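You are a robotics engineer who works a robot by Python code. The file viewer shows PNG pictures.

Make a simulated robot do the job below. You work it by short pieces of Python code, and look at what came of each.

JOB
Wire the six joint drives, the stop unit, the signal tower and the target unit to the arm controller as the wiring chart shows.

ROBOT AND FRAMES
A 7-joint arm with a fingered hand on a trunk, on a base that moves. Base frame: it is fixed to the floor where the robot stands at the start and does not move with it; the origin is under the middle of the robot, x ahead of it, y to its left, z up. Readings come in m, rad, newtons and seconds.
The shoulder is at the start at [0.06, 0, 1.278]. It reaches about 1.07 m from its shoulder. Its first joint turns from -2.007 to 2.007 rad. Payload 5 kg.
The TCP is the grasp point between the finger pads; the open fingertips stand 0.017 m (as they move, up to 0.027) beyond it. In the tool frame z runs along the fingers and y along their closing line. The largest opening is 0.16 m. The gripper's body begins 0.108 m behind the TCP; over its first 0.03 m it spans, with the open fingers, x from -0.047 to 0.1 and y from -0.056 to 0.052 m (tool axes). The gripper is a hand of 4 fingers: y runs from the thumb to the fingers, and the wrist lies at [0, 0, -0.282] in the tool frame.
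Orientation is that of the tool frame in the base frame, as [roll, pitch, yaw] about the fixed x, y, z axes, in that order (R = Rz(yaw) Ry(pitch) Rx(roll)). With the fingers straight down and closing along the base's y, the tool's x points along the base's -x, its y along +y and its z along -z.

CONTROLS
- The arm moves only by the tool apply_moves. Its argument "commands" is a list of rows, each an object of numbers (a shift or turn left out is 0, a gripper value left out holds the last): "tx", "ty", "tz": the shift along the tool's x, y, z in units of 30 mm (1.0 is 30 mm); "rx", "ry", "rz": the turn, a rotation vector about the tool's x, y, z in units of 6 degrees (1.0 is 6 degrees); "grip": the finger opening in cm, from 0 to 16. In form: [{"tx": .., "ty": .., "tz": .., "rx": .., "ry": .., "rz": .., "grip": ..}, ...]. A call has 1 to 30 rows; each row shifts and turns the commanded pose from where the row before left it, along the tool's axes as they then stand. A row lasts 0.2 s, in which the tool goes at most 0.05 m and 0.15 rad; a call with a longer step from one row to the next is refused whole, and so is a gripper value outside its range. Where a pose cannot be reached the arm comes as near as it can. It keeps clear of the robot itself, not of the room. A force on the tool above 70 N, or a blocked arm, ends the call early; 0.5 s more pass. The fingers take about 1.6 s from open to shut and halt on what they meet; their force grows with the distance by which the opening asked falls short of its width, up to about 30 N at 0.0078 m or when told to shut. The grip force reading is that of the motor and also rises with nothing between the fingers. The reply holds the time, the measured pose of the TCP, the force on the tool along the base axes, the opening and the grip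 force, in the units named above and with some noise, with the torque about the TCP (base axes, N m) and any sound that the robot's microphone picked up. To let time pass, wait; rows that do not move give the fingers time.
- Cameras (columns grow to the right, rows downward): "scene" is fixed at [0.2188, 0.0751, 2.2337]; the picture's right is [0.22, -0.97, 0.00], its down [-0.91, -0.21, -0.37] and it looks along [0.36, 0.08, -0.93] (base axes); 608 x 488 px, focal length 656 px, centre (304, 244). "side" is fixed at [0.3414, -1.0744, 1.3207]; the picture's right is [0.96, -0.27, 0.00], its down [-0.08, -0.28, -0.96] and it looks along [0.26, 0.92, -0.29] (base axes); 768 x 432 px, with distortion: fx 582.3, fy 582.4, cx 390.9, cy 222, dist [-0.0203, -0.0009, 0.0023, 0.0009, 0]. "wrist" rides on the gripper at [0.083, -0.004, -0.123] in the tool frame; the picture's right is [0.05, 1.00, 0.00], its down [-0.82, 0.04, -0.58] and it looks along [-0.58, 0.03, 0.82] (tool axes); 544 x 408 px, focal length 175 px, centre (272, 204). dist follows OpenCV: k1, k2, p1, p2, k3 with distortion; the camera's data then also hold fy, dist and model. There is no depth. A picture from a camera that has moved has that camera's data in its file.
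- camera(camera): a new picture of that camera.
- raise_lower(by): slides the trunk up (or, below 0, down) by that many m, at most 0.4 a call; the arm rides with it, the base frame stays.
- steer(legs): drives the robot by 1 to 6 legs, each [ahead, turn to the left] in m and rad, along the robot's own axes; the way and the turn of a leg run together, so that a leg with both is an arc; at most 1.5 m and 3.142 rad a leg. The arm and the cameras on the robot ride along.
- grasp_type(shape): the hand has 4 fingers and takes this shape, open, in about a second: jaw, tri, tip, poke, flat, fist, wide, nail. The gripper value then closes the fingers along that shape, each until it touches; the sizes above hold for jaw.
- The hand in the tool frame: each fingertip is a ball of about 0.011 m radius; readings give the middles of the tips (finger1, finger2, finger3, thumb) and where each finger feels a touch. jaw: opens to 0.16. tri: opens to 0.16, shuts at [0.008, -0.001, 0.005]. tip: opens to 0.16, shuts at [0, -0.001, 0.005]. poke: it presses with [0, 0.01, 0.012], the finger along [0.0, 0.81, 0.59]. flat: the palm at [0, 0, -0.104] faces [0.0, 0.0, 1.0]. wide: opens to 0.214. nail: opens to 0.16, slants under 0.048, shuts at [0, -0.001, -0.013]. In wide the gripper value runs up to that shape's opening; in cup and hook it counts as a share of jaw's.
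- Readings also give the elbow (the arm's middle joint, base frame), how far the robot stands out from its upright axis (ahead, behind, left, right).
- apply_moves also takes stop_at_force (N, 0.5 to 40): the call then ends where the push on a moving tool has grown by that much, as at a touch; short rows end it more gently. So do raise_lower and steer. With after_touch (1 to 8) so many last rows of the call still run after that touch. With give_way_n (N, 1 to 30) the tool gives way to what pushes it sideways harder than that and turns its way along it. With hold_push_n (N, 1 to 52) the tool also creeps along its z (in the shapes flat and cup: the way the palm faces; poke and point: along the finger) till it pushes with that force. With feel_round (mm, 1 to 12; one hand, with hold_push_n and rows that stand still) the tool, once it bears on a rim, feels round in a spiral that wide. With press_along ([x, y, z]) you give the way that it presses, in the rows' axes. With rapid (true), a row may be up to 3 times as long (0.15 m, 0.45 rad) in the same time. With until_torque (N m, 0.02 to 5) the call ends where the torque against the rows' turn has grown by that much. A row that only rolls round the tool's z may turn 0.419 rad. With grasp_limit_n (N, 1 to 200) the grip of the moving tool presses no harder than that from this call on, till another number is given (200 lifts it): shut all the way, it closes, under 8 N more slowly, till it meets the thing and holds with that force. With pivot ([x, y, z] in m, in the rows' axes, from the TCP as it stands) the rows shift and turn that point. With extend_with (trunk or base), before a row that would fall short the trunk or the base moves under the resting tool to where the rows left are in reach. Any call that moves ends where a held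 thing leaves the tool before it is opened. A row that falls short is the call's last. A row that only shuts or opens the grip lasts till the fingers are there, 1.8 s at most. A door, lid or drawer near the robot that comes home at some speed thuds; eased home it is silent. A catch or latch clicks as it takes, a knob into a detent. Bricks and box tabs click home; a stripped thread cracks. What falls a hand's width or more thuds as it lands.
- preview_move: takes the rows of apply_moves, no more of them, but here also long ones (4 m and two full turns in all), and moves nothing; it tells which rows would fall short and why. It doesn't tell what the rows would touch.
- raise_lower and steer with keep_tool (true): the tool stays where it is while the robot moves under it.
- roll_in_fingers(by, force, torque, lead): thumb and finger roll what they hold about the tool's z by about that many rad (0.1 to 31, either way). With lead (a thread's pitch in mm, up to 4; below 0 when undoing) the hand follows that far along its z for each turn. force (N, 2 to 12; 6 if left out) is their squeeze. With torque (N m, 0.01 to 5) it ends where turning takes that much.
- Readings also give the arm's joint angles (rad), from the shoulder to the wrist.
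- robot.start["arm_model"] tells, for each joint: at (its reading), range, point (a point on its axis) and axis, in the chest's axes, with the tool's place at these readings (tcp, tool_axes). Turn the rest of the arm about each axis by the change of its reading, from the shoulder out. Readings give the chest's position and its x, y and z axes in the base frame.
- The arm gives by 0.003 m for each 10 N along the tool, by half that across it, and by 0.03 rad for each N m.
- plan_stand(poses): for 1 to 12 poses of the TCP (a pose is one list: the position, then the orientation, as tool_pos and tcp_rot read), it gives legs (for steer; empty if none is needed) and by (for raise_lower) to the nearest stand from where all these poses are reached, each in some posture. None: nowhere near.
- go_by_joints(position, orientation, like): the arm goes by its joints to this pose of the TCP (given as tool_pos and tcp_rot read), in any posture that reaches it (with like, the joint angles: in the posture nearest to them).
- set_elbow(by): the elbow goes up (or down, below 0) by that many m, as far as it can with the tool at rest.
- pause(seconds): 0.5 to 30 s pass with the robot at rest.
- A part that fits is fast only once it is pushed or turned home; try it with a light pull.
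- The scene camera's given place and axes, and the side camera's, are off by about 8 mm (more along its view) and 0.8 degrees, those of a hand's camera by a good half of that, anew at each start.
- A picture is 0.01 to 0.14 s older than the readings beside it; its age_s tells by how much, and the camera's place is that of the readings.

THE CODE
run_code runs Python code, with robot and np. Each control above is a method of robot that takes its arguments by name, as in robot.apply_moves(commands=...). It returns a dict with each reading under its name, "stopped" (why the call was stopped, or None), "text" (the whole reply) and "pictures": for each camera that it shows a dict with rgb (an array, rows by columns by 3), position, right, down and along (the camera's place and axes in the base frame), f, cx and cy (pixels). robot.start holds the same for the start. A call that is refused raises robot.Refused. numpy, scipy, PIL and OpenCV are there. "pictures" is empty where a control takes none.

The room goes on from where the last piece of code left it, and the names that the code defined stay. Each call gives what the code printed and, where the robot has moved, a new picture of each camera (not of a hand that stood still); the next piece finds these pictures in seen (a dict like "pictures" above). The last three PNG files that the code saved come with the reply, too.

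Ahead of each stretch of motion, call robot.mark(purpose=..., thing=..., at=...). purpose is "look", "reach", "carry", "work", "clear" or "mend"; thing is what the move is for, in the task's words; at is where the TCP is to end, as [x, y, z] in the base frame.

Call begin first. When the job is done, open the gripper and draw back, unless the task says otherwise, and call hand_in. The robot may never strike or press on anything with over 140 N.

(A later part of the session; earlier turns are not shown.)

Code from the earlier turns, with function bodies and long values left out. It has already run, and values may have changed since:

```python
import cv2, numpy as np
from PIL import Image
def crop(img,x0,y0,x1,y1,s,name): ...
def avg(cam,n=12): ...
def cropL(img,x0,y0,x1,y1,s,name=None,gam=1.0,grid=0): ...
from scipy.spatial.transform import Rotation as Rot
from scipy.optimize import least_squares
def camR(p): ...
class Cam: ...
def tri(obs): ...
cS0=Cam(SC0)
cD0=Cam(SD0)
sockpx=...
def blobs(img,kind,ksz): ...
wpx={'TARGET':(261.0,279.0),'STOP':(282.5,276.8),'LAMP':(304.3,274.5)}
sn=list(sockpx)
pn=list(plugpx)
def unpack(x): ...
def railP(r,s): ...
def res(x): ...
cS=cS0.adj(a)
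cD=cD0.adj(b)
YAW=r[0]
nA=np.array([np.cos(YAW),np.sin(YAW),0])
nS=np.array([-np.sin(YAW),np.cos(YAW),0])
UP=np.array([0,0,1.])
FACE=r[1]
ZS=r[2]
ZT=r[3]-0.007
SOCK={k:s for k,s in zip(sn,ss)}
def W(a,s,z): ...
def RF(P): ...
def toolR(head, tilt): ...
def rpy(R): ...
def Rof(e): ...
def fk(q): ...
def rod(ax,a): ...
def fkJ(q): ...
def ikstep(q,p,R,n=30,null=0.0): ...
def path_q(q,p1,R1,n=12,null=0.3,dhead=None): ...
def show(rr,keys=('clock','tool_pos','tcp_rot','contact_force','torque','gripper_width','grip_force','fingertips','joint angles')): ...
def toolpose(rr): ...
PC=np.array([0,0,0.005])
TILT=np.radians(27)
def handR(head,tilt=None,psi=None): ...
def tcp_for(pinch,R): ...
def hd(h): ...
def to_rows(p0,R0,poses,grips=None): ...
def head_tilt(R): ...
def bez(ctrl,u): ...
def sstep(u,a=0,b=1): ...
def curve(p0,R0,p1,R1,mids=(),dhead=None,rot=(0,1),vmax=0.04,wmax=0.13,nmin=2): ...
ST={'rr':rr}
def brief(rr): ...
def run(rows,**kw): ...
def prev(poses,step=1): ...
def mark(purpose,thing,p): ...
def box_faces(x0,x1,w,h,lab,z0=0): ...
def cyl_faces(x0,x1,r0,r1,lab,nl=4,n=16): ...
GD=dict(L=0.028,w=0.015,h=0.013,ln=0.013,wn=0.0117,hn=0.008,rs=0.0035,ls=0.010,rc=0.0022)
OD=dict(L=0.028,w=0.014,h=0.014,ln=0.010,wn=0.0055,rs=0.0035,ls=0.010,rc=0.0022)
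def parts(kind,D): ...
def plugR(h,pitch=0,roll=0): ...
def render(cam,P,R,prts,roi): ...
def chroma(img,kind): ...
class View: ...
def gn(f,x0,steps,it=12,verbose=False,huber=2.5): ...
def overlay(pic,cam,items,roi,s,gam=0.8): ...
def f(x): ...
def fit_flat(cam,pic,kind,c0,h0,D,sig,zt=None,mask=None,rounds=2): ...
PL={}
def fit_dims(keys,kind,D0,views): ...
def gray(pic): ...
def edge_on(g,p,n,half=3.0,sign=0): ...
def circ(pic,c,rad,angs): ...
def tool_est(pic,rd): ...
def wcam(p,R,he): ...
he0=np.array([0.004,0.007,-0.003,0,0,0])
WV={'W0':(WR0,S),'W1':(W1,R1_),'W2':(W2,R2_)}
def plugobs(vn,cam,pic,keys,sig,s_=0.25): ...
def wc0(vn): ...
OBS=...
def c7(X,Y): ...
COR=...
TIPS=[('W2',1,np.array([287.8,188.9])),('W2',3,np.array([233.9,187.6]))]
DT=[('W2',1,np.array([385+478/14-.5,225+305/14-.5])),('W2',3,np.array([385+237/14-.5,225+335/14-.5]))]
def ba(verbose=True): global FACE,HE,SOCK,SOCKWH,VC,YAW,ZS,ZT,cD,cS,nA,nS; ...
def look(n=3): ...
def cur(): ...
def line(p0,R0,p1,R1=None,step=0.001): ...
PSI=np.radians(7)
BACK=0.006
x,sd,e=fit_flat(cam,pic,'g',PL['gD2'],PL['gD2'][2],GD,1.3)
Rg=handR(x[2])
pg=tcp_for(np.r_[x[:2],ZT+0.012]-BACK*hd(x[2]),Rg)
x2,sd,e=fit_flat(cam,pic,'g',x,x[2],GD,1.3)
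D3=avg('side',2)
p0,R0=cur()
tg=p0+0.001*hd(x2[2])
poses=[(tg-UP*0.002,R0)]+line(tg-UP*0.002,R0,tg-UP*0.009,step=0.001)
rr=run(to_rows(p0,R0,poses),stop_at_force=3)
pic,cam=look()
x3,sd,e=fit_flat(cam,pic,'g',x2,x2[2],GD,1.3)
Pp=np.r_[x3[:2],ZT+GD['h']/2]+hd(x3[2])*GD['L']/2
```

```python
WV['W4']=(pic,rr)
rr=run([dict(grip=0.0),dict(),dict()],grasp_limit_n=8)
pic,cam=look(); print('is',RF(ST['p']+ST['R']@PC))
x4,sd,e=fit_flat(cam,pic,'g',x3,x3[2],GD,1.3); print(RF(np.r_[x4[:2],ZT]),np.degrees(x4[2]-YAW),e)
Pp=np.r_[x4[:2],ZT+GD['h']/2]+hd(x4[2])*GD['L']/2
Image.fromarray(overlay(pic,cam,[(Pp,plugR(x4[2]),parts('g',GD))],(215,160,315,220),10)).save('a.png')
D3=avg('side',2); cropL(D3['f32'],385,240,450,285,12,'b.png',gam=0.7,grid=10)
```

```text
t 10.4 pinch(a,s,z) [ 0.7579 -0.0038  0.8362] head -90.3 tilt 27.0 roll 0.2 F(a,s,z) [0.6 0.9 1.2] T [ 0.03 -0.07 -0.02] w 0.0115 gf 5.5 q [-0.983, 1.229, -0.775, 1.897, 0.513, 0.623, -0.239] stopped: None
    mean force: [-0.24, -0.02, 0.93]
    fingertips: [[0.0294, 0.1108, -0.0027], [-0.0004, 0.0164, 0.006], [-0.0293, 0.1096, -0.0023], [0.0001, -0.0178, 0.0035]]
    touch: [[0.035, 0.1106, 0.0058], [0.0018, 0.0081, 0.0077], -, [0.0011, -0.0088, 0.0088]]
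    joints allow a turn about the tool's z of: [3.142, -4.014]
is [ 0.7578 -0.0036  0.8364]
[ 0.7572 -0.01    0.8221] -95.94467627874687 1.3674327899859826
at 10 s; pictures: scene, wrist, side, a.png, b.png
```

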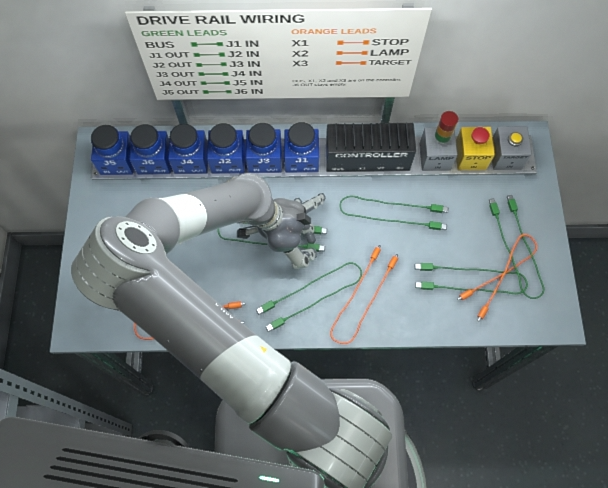

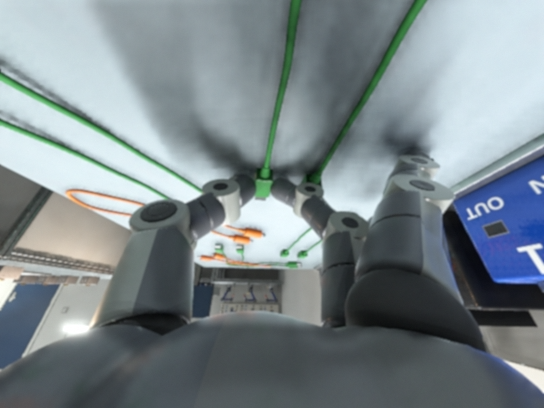

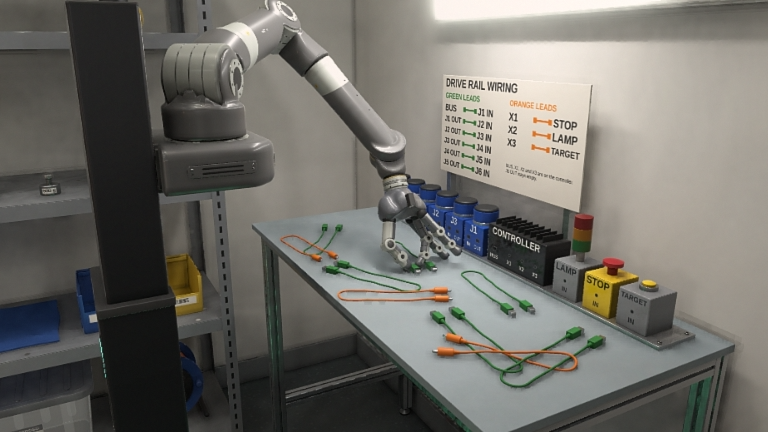

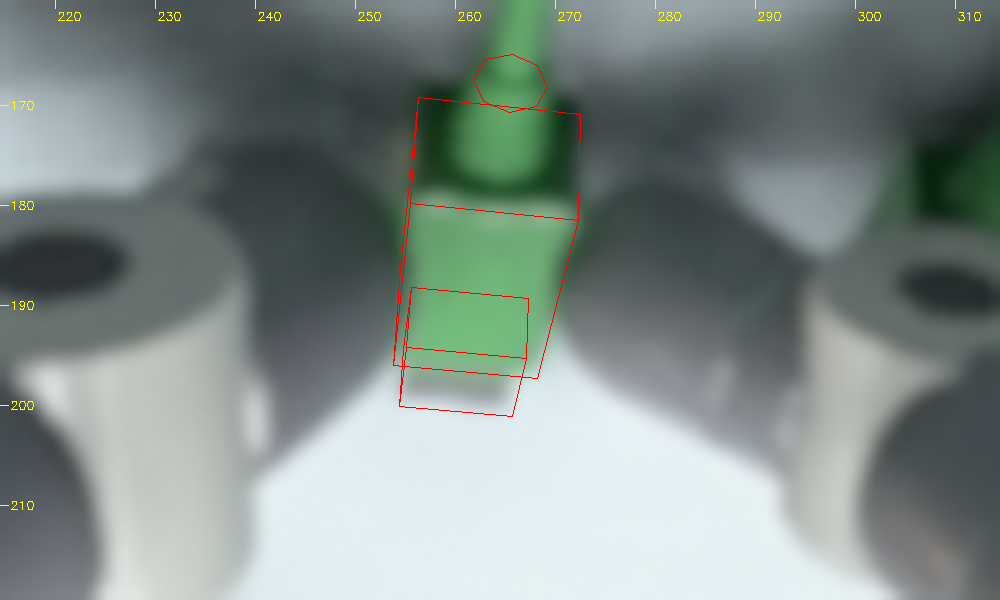

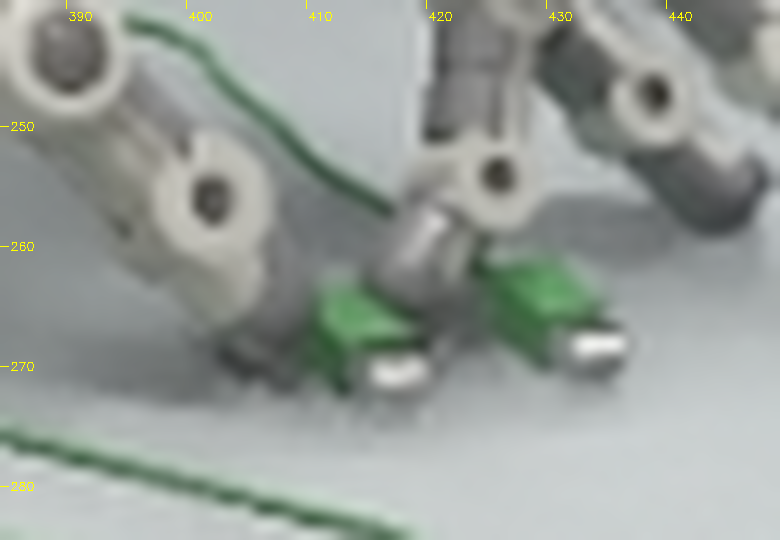

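```python
def fit_hand(pic,cam,p,R,kind,x0,prior=None,sig=1.3,extra=(),rounds=2):
    """plug in the hand; x = front-face centre (fwd,left,up) from the pinch, yaw, pitch, roll, in the level hand frame"""
    D=GD if kind=='g' else OD;pr=parts(kind,D);x=np.array(x0,float);x0=x.copy()
    sp=np.array([0.003,0.003,0.0005,0.2,0.1,0.1 if kind=='g' else 1e-3]) if prior is None else np.array(prior)
    F=R@toolR(0,TILT).T;o=p+R@PC
    pose=lambda x:(o+F@x[:3],F@plugR(*x[3:]))
    for k in range(rounds):
        v=View(cam,pic,kind,*pose(x),D,sig=sig,pad=3 if k else 5)
        x,sd,e=gn(lambda x:np.r_[v.res(*pose(x),pr),(x-x0)/sp*3],x,[3e-4]*3+[0.015,0.02,0.04])
    return x,sd,e,pose(x)
def pfmt(x): return 'fwd %.1f left %.1f up %.1f mm, yaw %.1f pitch %.1f roll %.1f'%(*(x[:3]*1000),*np.degrees(x[3:]))
ZT_old=ZT
xh0=np.array([0.0195,-0.0024,-0.0098,-PSI,0,0])
xh,sd,e,(Pp,Rp)=fit_hand(pic,cam,ST['p'],ST['R'],'g',xh0); print('on table',pfmt(xh),e)
p0,R0=cur()
mark('carry','green lead to BUS',tcp_for(W(FACE-0.02,SOCK['BUS'],ZS+0.01),handR(YAW)))
rr=run(to_rows(p0,R0,[(p0+UP*z,R0) for z in(0.003,0.009,0.016,0.02)]))
pic,cam=look()
xh,sd,e,(Pp,Rp)=fit_hand(pic,cam,ST['p'],ST['R'],'g',xh0); print('lifted',pfmt(xh),e)
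Image.fromarray(overlay(pic,cam,[(Pp,Rp,parts('g',GD))],(215,160,315,220),10)).save('a.png')
D3=avg('side',2); cropL(D3['f32'],385,230,450,285,12,'b.png',gam=0.7,grid=10)
```

```text
on table fwd 22.9 left -2.0 up -10.5 mm, yaw -5.7 pitch 0.6 roll -3.9 1.3537343955998857
t 11.7 pinch(a,s,z) [ 0.7572 -0.0039  0.856 ] head -90.4 tilt 27.0 roll 0.1 F(a,s,z) [-0.  -0.2 -0.1] T [-0.01 -0.03 -0.02] w 0.0112 gf 3.9 q [-0.998, 1.189, -0.799, 1.922, 0.483, 0.648, -0.246] stopped: None
    fingertips: [[0.0303, 0.1089, -0.0022], [-0.0004, 0.0164, 0.006], [-0.0304, 0.1063, -0.0021], [0.0001, -0.0178, 0.0035]]
    touch: [-, [0.0016, 0.0067, 0.007], -, [-0.0001, -0.0071, 0.007]]
    joints allow a turn about the tool's z of: [3.316, -4.014]
lifted fwd 22.3 left -1.8 up -10.3 mm, yaw -5.0 pitch 0.1 roll -0.6 1.2017451638861307
at 12 s; pictures: scene, wrist, side, a.png, b.png
```

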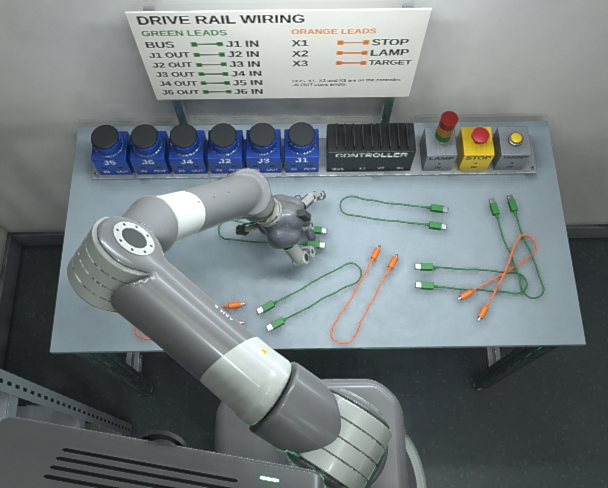

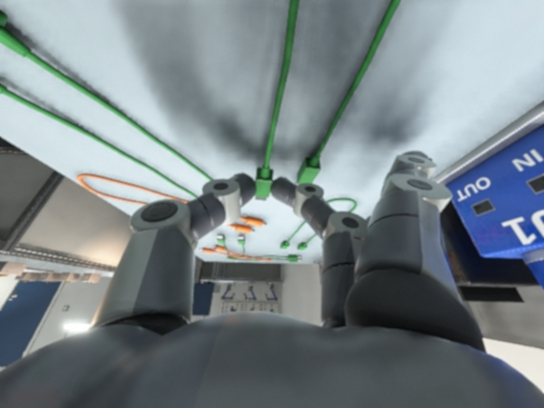

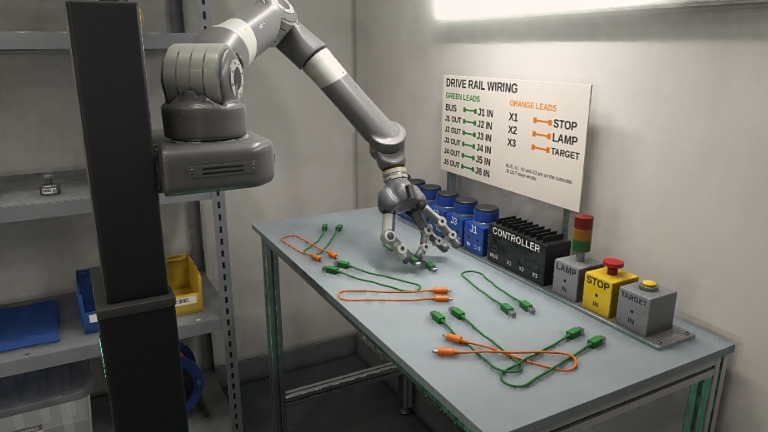

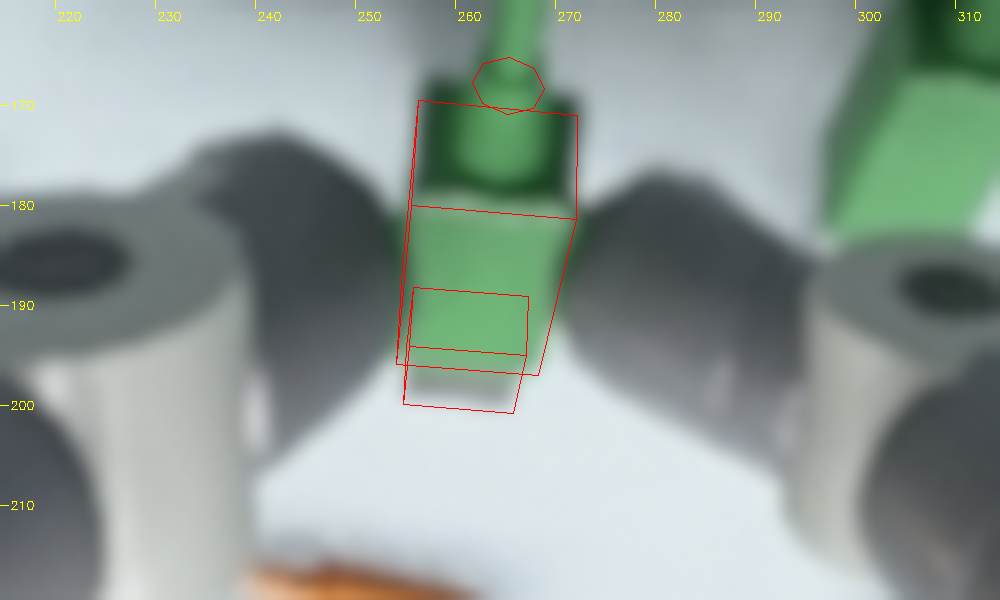

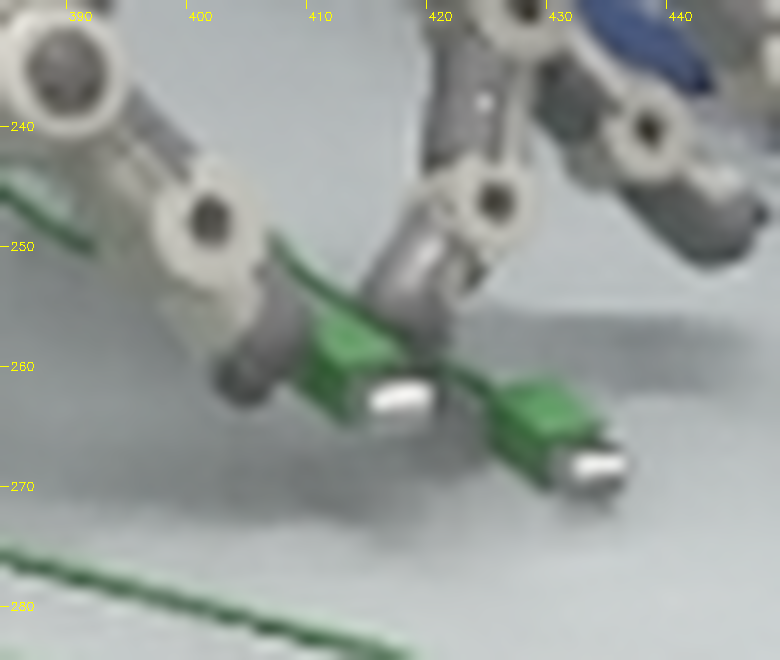

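```python
picA=pic
rr=run([dict(grip=0.0),dict(),dict(),dict()],grasp_limit_n=20)
pic,cam=look()
xh,sd,e,(Pp,Rp)=fit_hand(pic,cam,ST['p'],ST['R'],'g',xh0); print('20N',pfmt(xh),e)
Image.fromarray(np.hstack([cropL(picA['f32'],235,160,295,215,12,gam=0.7,grid=10),cropL(pic['f32'],235,160,295,215,12,gam=0.7,grid=10)])).save('a.png')
```

```text
t 12.7 pinch(a,s,z) [ 0.7572 -0.0038  0.8558] head -90.4 tilt 27.0 roll 0.0 F(a,s,z) [-0.1  0.2 -0.1] T [ 0.05 -0.01 -0.02] w 0.0113 gf 9.1 q [-0.998, 1.19, -0.799, 1.922, 0.483, 0.648, -0.246] stopped: None
    mean force: [0.21, -0.1, -0.07]
    fingertips: [[0.0306, 0.1069, -0.0001], [-0.0004, 0.0164, 0.006], [-0.0298, 0.096, 0.0032], [0.0, -0.016, 0.0041]]
    touch: [-, [0.0017, 0.0085, 0.0075], -, [-0.0002, -0.0076, 0.0073]]
    joints allow a turn about the tool's z of: [3.316, -4.014]
20N fwd 25.2 left -1.5 up -11.6 mm, yaw -4.5 pitch 1.6 roll -1.5 1.7319976365356362
at 13 s; pictures: scene, wrist, side, a.png
```

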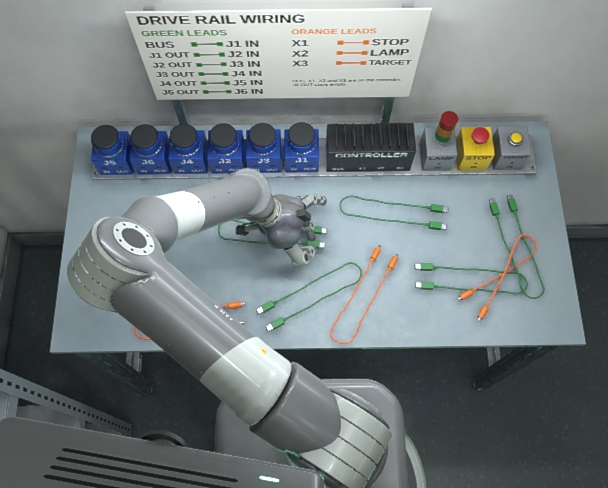

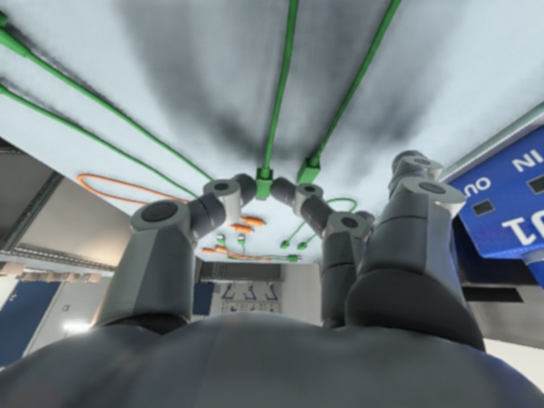

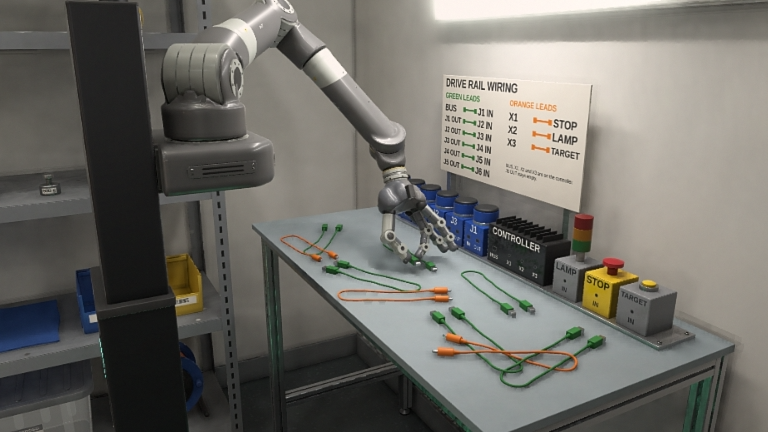

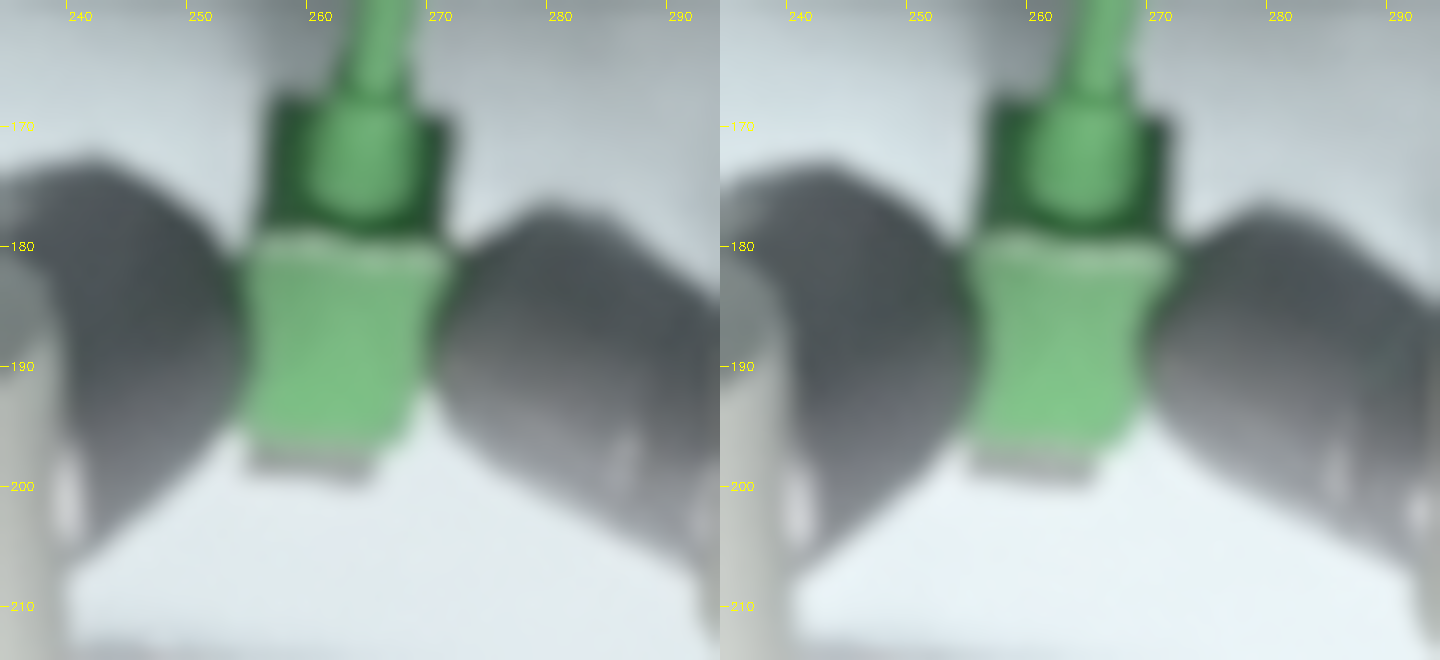

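```python
rr=run([dict(grip=0.6),dict(),dict(),dict()],grasp_limit_n=200)
picB=pic
pic,cam=look()
Image.fromarray(np.hstack([cropL(picB['f32'],235,160,295,215,12,gam=0.7,grid=10),cropL(pic['f32'],235,160,295,215,12,gam=0.7,grid=10)])).save('a.png')
```

```text
t 13.7 pinch(a,s,z) [ 0.7572 -0.0038  0.8558] head -90.4 tilt 27.0 roll 0.0 F(a,s,z) [-0.3  0.4 -0.1] T [-0.    0.04  0.02] w 0.0113 gf 9.1 q [-0.998, 1.189, -0.799, 1.922, 0.483, 0.648, -0.246] stopped: None
    mean force: [-0.02, 0.31, -0.17]
    fingertips: [[0.0305, 0.0962, 0.0043], [-0.0004, 0.0164, 0.006], [-0.0302, 0.0937, 0.0046], [0.0, -0.016, 0.0041]]
    touch: [-, [0.0013, 0.0074, 0.007], -, [0.0003, -0.0083, 0.0076]]
    joints allow a turn about the tool's z of: [3.316, -4.014]
at 14 s; pictures: scene, wrist, side, a.png
```

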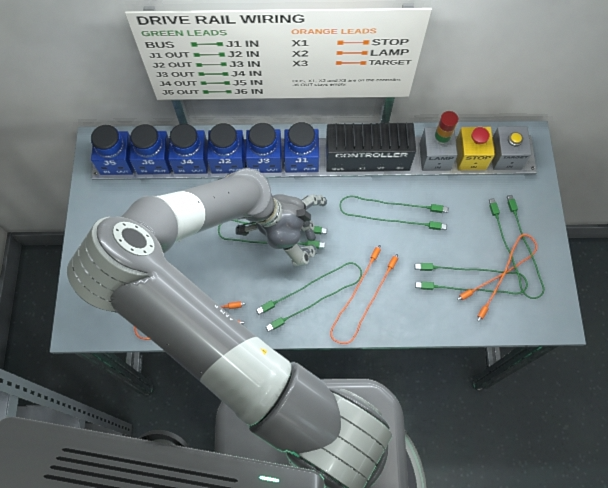

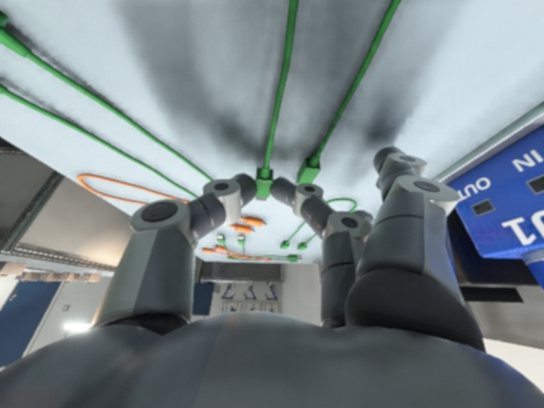

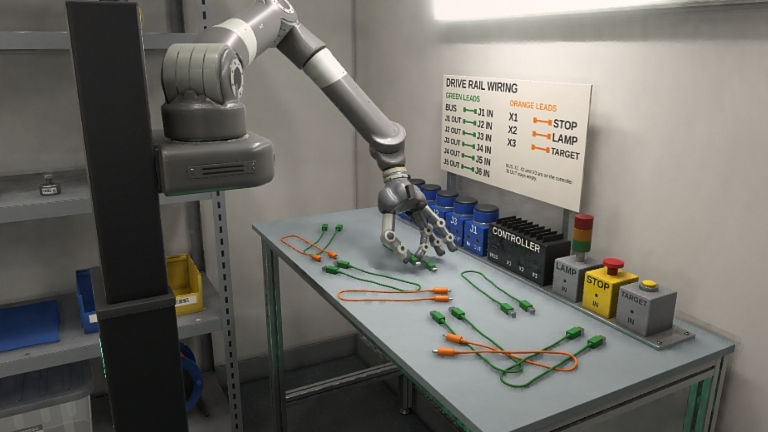

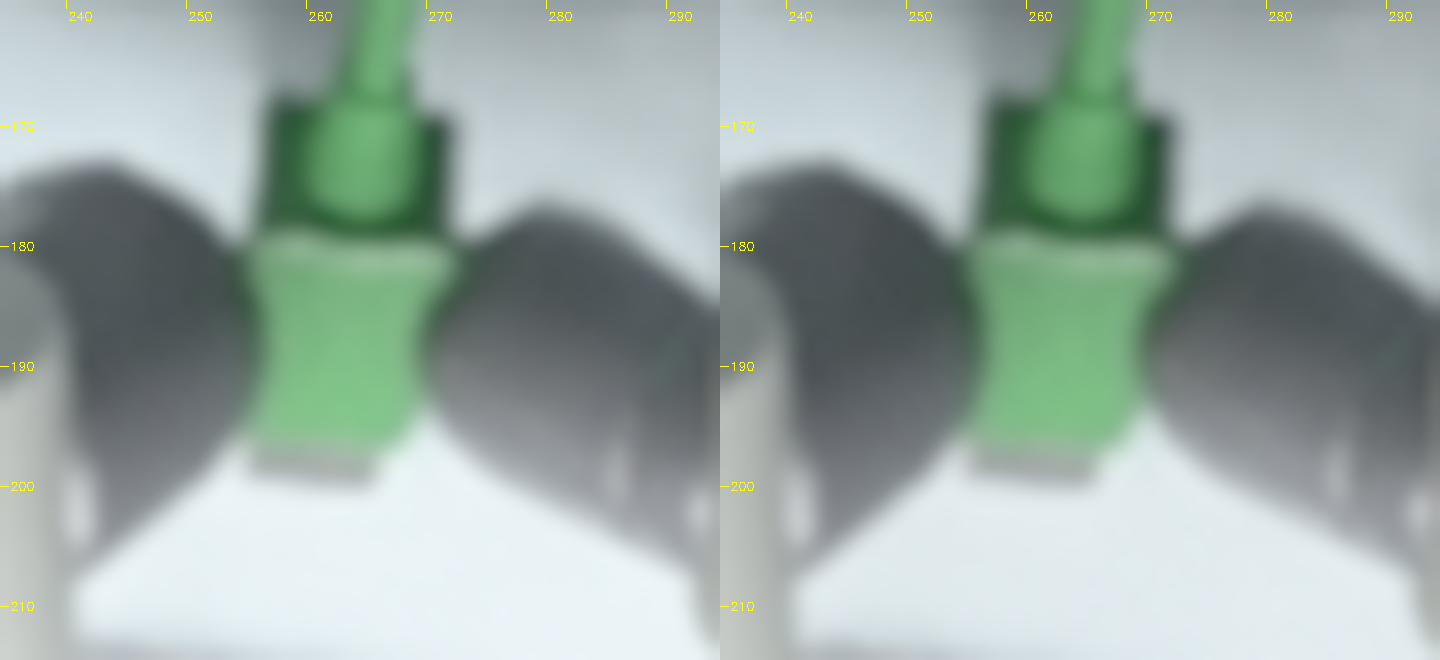

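```python
xh=np.array([0.022,-0.0018,-0.0103,np.radians(-4.5),0,0])
LN=0.0115
def hand_for(xh,s,gap,dz=0,ds=0,dyaw=0):
    """tool pose that puts the nose tip 'gap' before the socket at s, plug level and square"""
    Rp=plugR(YAW+dyaw); F=Rp@plugR(xh[3],xh[4],0).T
    tip=W(FACE-gap,s+ds,ZS+dz); o=tip-Rp[:,0]*LN-F@xh[:3]; R=F@toolR(0,TILT)
    return o-R@PC,R
p0,R0=cur()
p1,R1=hand_for(xh,SOCK['BUS'],0.014)
path=curve(p0,R0,p1,R1,mids=[p0+UP*0.07,p1-nA*0.06+UP*0.05],vmax=0.025,wmax=0.12)
print(len(path)); prev(path)
mark('carry','green lead to BUS',p1)
rr=run(to_rows(p0,R0,path))
pic,cam=look(4); print('want',RF(p1+R1@PC),'is',RF(ST['p']+ST['R']@PC))
WV['W5']=(pic,rr)
def sock_poly(k,w=0.0125,h=0.0085): 
    c=W(FACE,SOCK[k],ZS)
    if k in('X1','X2','X3','LAMP','STOP','TARGET'): return np.array([c+0.003*(nS*np.cos(a)+UP*np.sin(a)) for a in np.arange(12)*np.pi/6])
    return np.array([c+nS*a*w/2+UP*b*h/2 for a,b in((1,1),(1,-1),(-1,-1),(-1,1))])
def draw_socks(c,cam,roi,s):
    for k in SOCK:
        P=sock_poly(k)
        if ((P-cam.C)@cam.R[2]).min()>0.02: cv2.polylines(c,[np.round((cam.proj(P)-roi[:2]+0.5)*s).astype(np.int32)],True,(255,255,0),1)
    return c
roi=(150,150,400,290)
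Image.fromarray(draw_socks(cropL(pic['f32'],*roi,6,gam=0.6,grid=10),cam,np.array(roi),6)).save('a.png')
D5=avg('side',3); cropL(D5['f32'],440,205,530,285,12,'b.png',gam=0.6,grid=10)
```

```text
16
every row is in reach
fingertips at the last pose, as now bent (base frame): [[0.836, 0.223, 0.864], [0.887, 0.155, 0.875], [0.888, 0.237, 0.89], [0.896, 0.123, 0.877]]
t 17.7 pinch(a,s,z) [ 0.8995 -0.0736  0.8752] head 4.3 tilt 27.5 roll 0.4 F(a,s,z) [ 0.6 -0.9 -0.1] T [-0.02 -0.04 -0.04] w 0.0111 gf 8.8 q [0.089, 0.871, -0.037, 1.979, -0.511, -0.244, -1.096] stopped: None
    fingertips: [[0.0305, 0.0941, 0.0047], [0.0002, 0.0153, 0.0064], [-0.0302, 0.0937, 0.0046], [0.0, -0.016, 0.0041]]
    touch: [-, [0.0015, 0.0071, 0.006], -, [0.0014, -0.0082, 0.0065]]
    joints allow a turn about the tool's z of: [6.283, -3.665]
want [ 0.8994 -0.0714  0.8768] is [ 0.8988 -0.0732  0.8761]
at 19 s; pictures: scene, wrist, side, a.png, b.png
```

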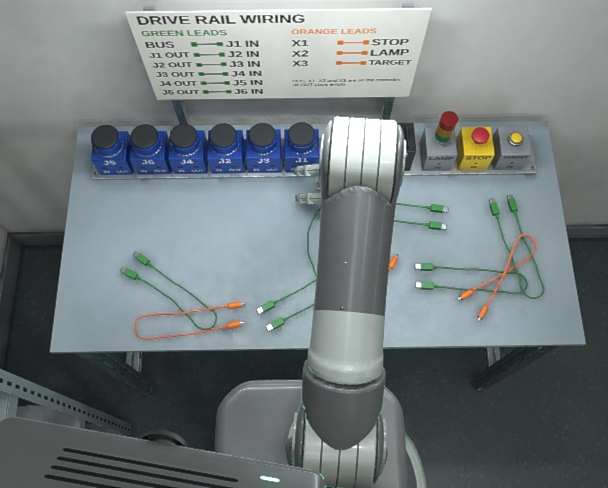

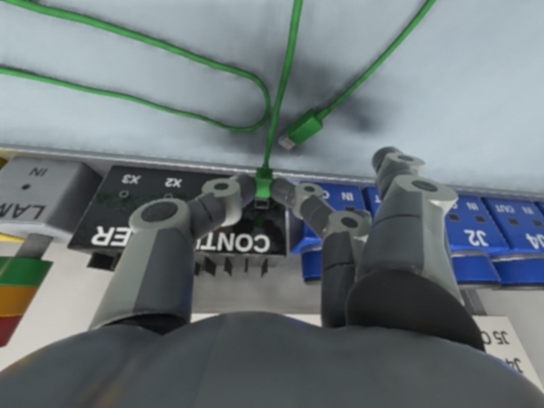

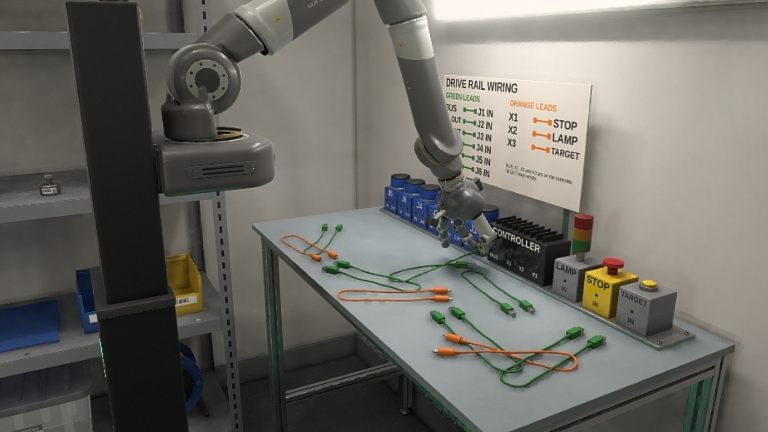

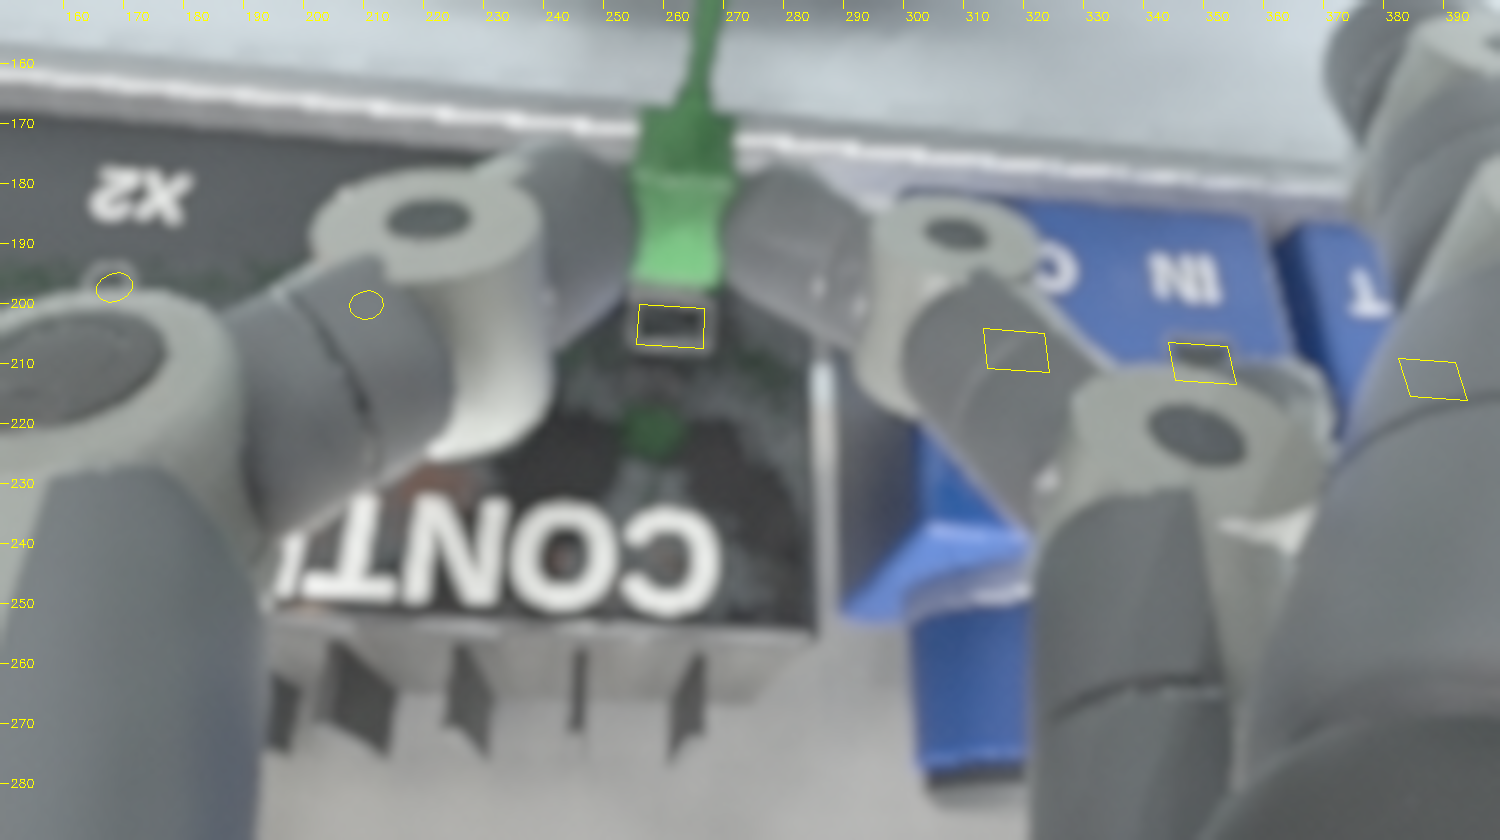

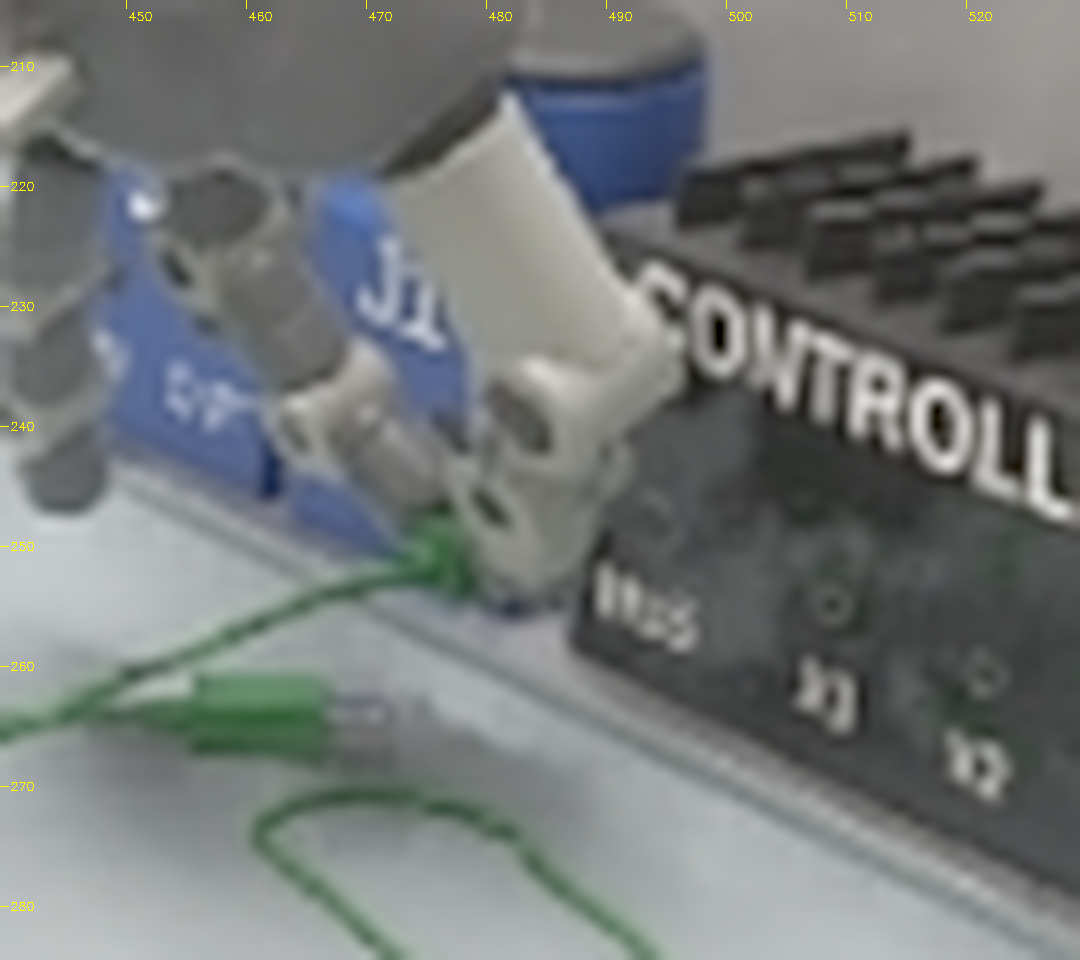

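```python
W5=pic
def stretch(pic,roi,s,lo,hi,gam=0.7):
    return cropL(np.clip((pic['f32']-lo)/(hi-lo),0,1)*255,*roi,s,gam=gam,grid=5)
roi=(240,160,286,216)
F=ST['R']@toolR(0,TILT).T;o=ST['p']+ST['R']@PC
b=overlay(pic,cam,[(o+F@xh[:3],F@plugR(*xh[3:]),parts('g',dict(GD,ln=LN)))],roi,16,gam=0.6)
Image.fromarray(np.hstack([stretch(pic,roi,16,10,150),draw_socks(b,cam,np.array(roi),16)])).save('a.png')
np.set_printoptions(linewidth=200)
print(np.arange(250,273)); 
for y in range(192,213): print(y,gray(pic)[y,250:273].round().astype(int))
c0=cam.onz(np.array([305,128.]),ZT+0.006)
x2,sd,e=fit_flat(cam,pic,'g',c0,YAW-0.75,GD,1.3); print(RF(np.r_[x2[:2],ZT]),np.degrees(x2[2]-YAW),e)
cropL(pic['f32'],260,90,350,165,10,'b.png',grid=10)
```

```text
[250 251 252 253 254 255 256 257 258 259 260 261 262 263 264 265 266 267 268 269 270 271 272]
192 [ 60  60  61  61  61  64  82 101 109 112 112 112 113 114 114 113 114 114 110  95  79  73  76]
193 [ 62  63  63  64  64  72  91 107 113 114 114 113 115 116 116 115 115 116 112  98  81  77  79]
194 [ 64  65  66  67  69  83 102 113 116 116 116 116 117 118 117 116 117 117 113  97  79  78  82]
195 [ 67  68  70  70  75  91 106 114 115 117 118 119 120 121 120 119 118 119 111  92  73  78  86]
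196 [ 70  73  74  73  76  89  99 103 106 110 114 116 116 118 118 117 116 113 103  80  63  72  84]
197 [ 75  78  78  72  70  81  89  91  93  98 101 103 104 104 103 104 101  92  78  59  47  57  73]
198 [81 83 80 68 66 80 86 86 87 90 92 94 94 92 89 90 84 68 51 40 35 41 55]
199 [86 85 74 57 58 75 80 79 80 82 84 86 87 87 86 84 78 65 48 37 32 34 42]
200 [86 76 58 41 45 61 64 59 58 62 65 66 67 72 77 76 74 70 59 42 31 33 39]
201 [75 57 38 28 37 51 51 42 38 39 41 41 42 48 52 52 56 61 59 43 31 33 39]
202 [57 39 28 28 40 52 47 35 32 31 30 29 28 29 27 28 38 52 54 41 30 32 37]
203 [37 29 28 32 45 54 46 31 28 28 28 28 28 26 23 23 34 50 52 40 28 28 32]
204 [29 26 29 36 50 59 47 28 25 26 27 29 30 30 29 29 38 52 52 38 27 27 30]
205 [28 28 29 37 53 64 52 34 32 34 35 36 38 40 40 40 46 56 52 37 26 26 29]
206 [27 27 29 35 52 65 62 57 59 62 62 60 60 61 61 58 62 66 56 36 26 26 27]
207 [27 27 29 34 45 58 66 71 75 79 79 76 75 74 73 71 73 72 57 36 27 27 27]
208 [28 29 30 32 35 42 49 55 58 62 62 61 61 61 60 60 62 61 47 32 28 28 26]
209 [28 29 29 29 29 29 29 29 30 32 33 34 37 38 37 38 40 40 33 27 27 28 27]
210 [28 29 28 28 29 29 26 24 24 24 24 24 24 24 26 27 28 29 27 26 28 29 28]
211 [30 30 30 30 32 34 33 31 29 30 29 28 24 22 23 25 30 30 29 29 31 32 32]
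212 [35 35 34 33 37 39 38 36 34 35 34 32 29 26 25 28 33 35 34 32 35 36 36]
[ 0.8597 -0.0413  0.8221] -45.56185170596626 1.1780034779210617
at 19 s; pictures: a.png, b.png
```

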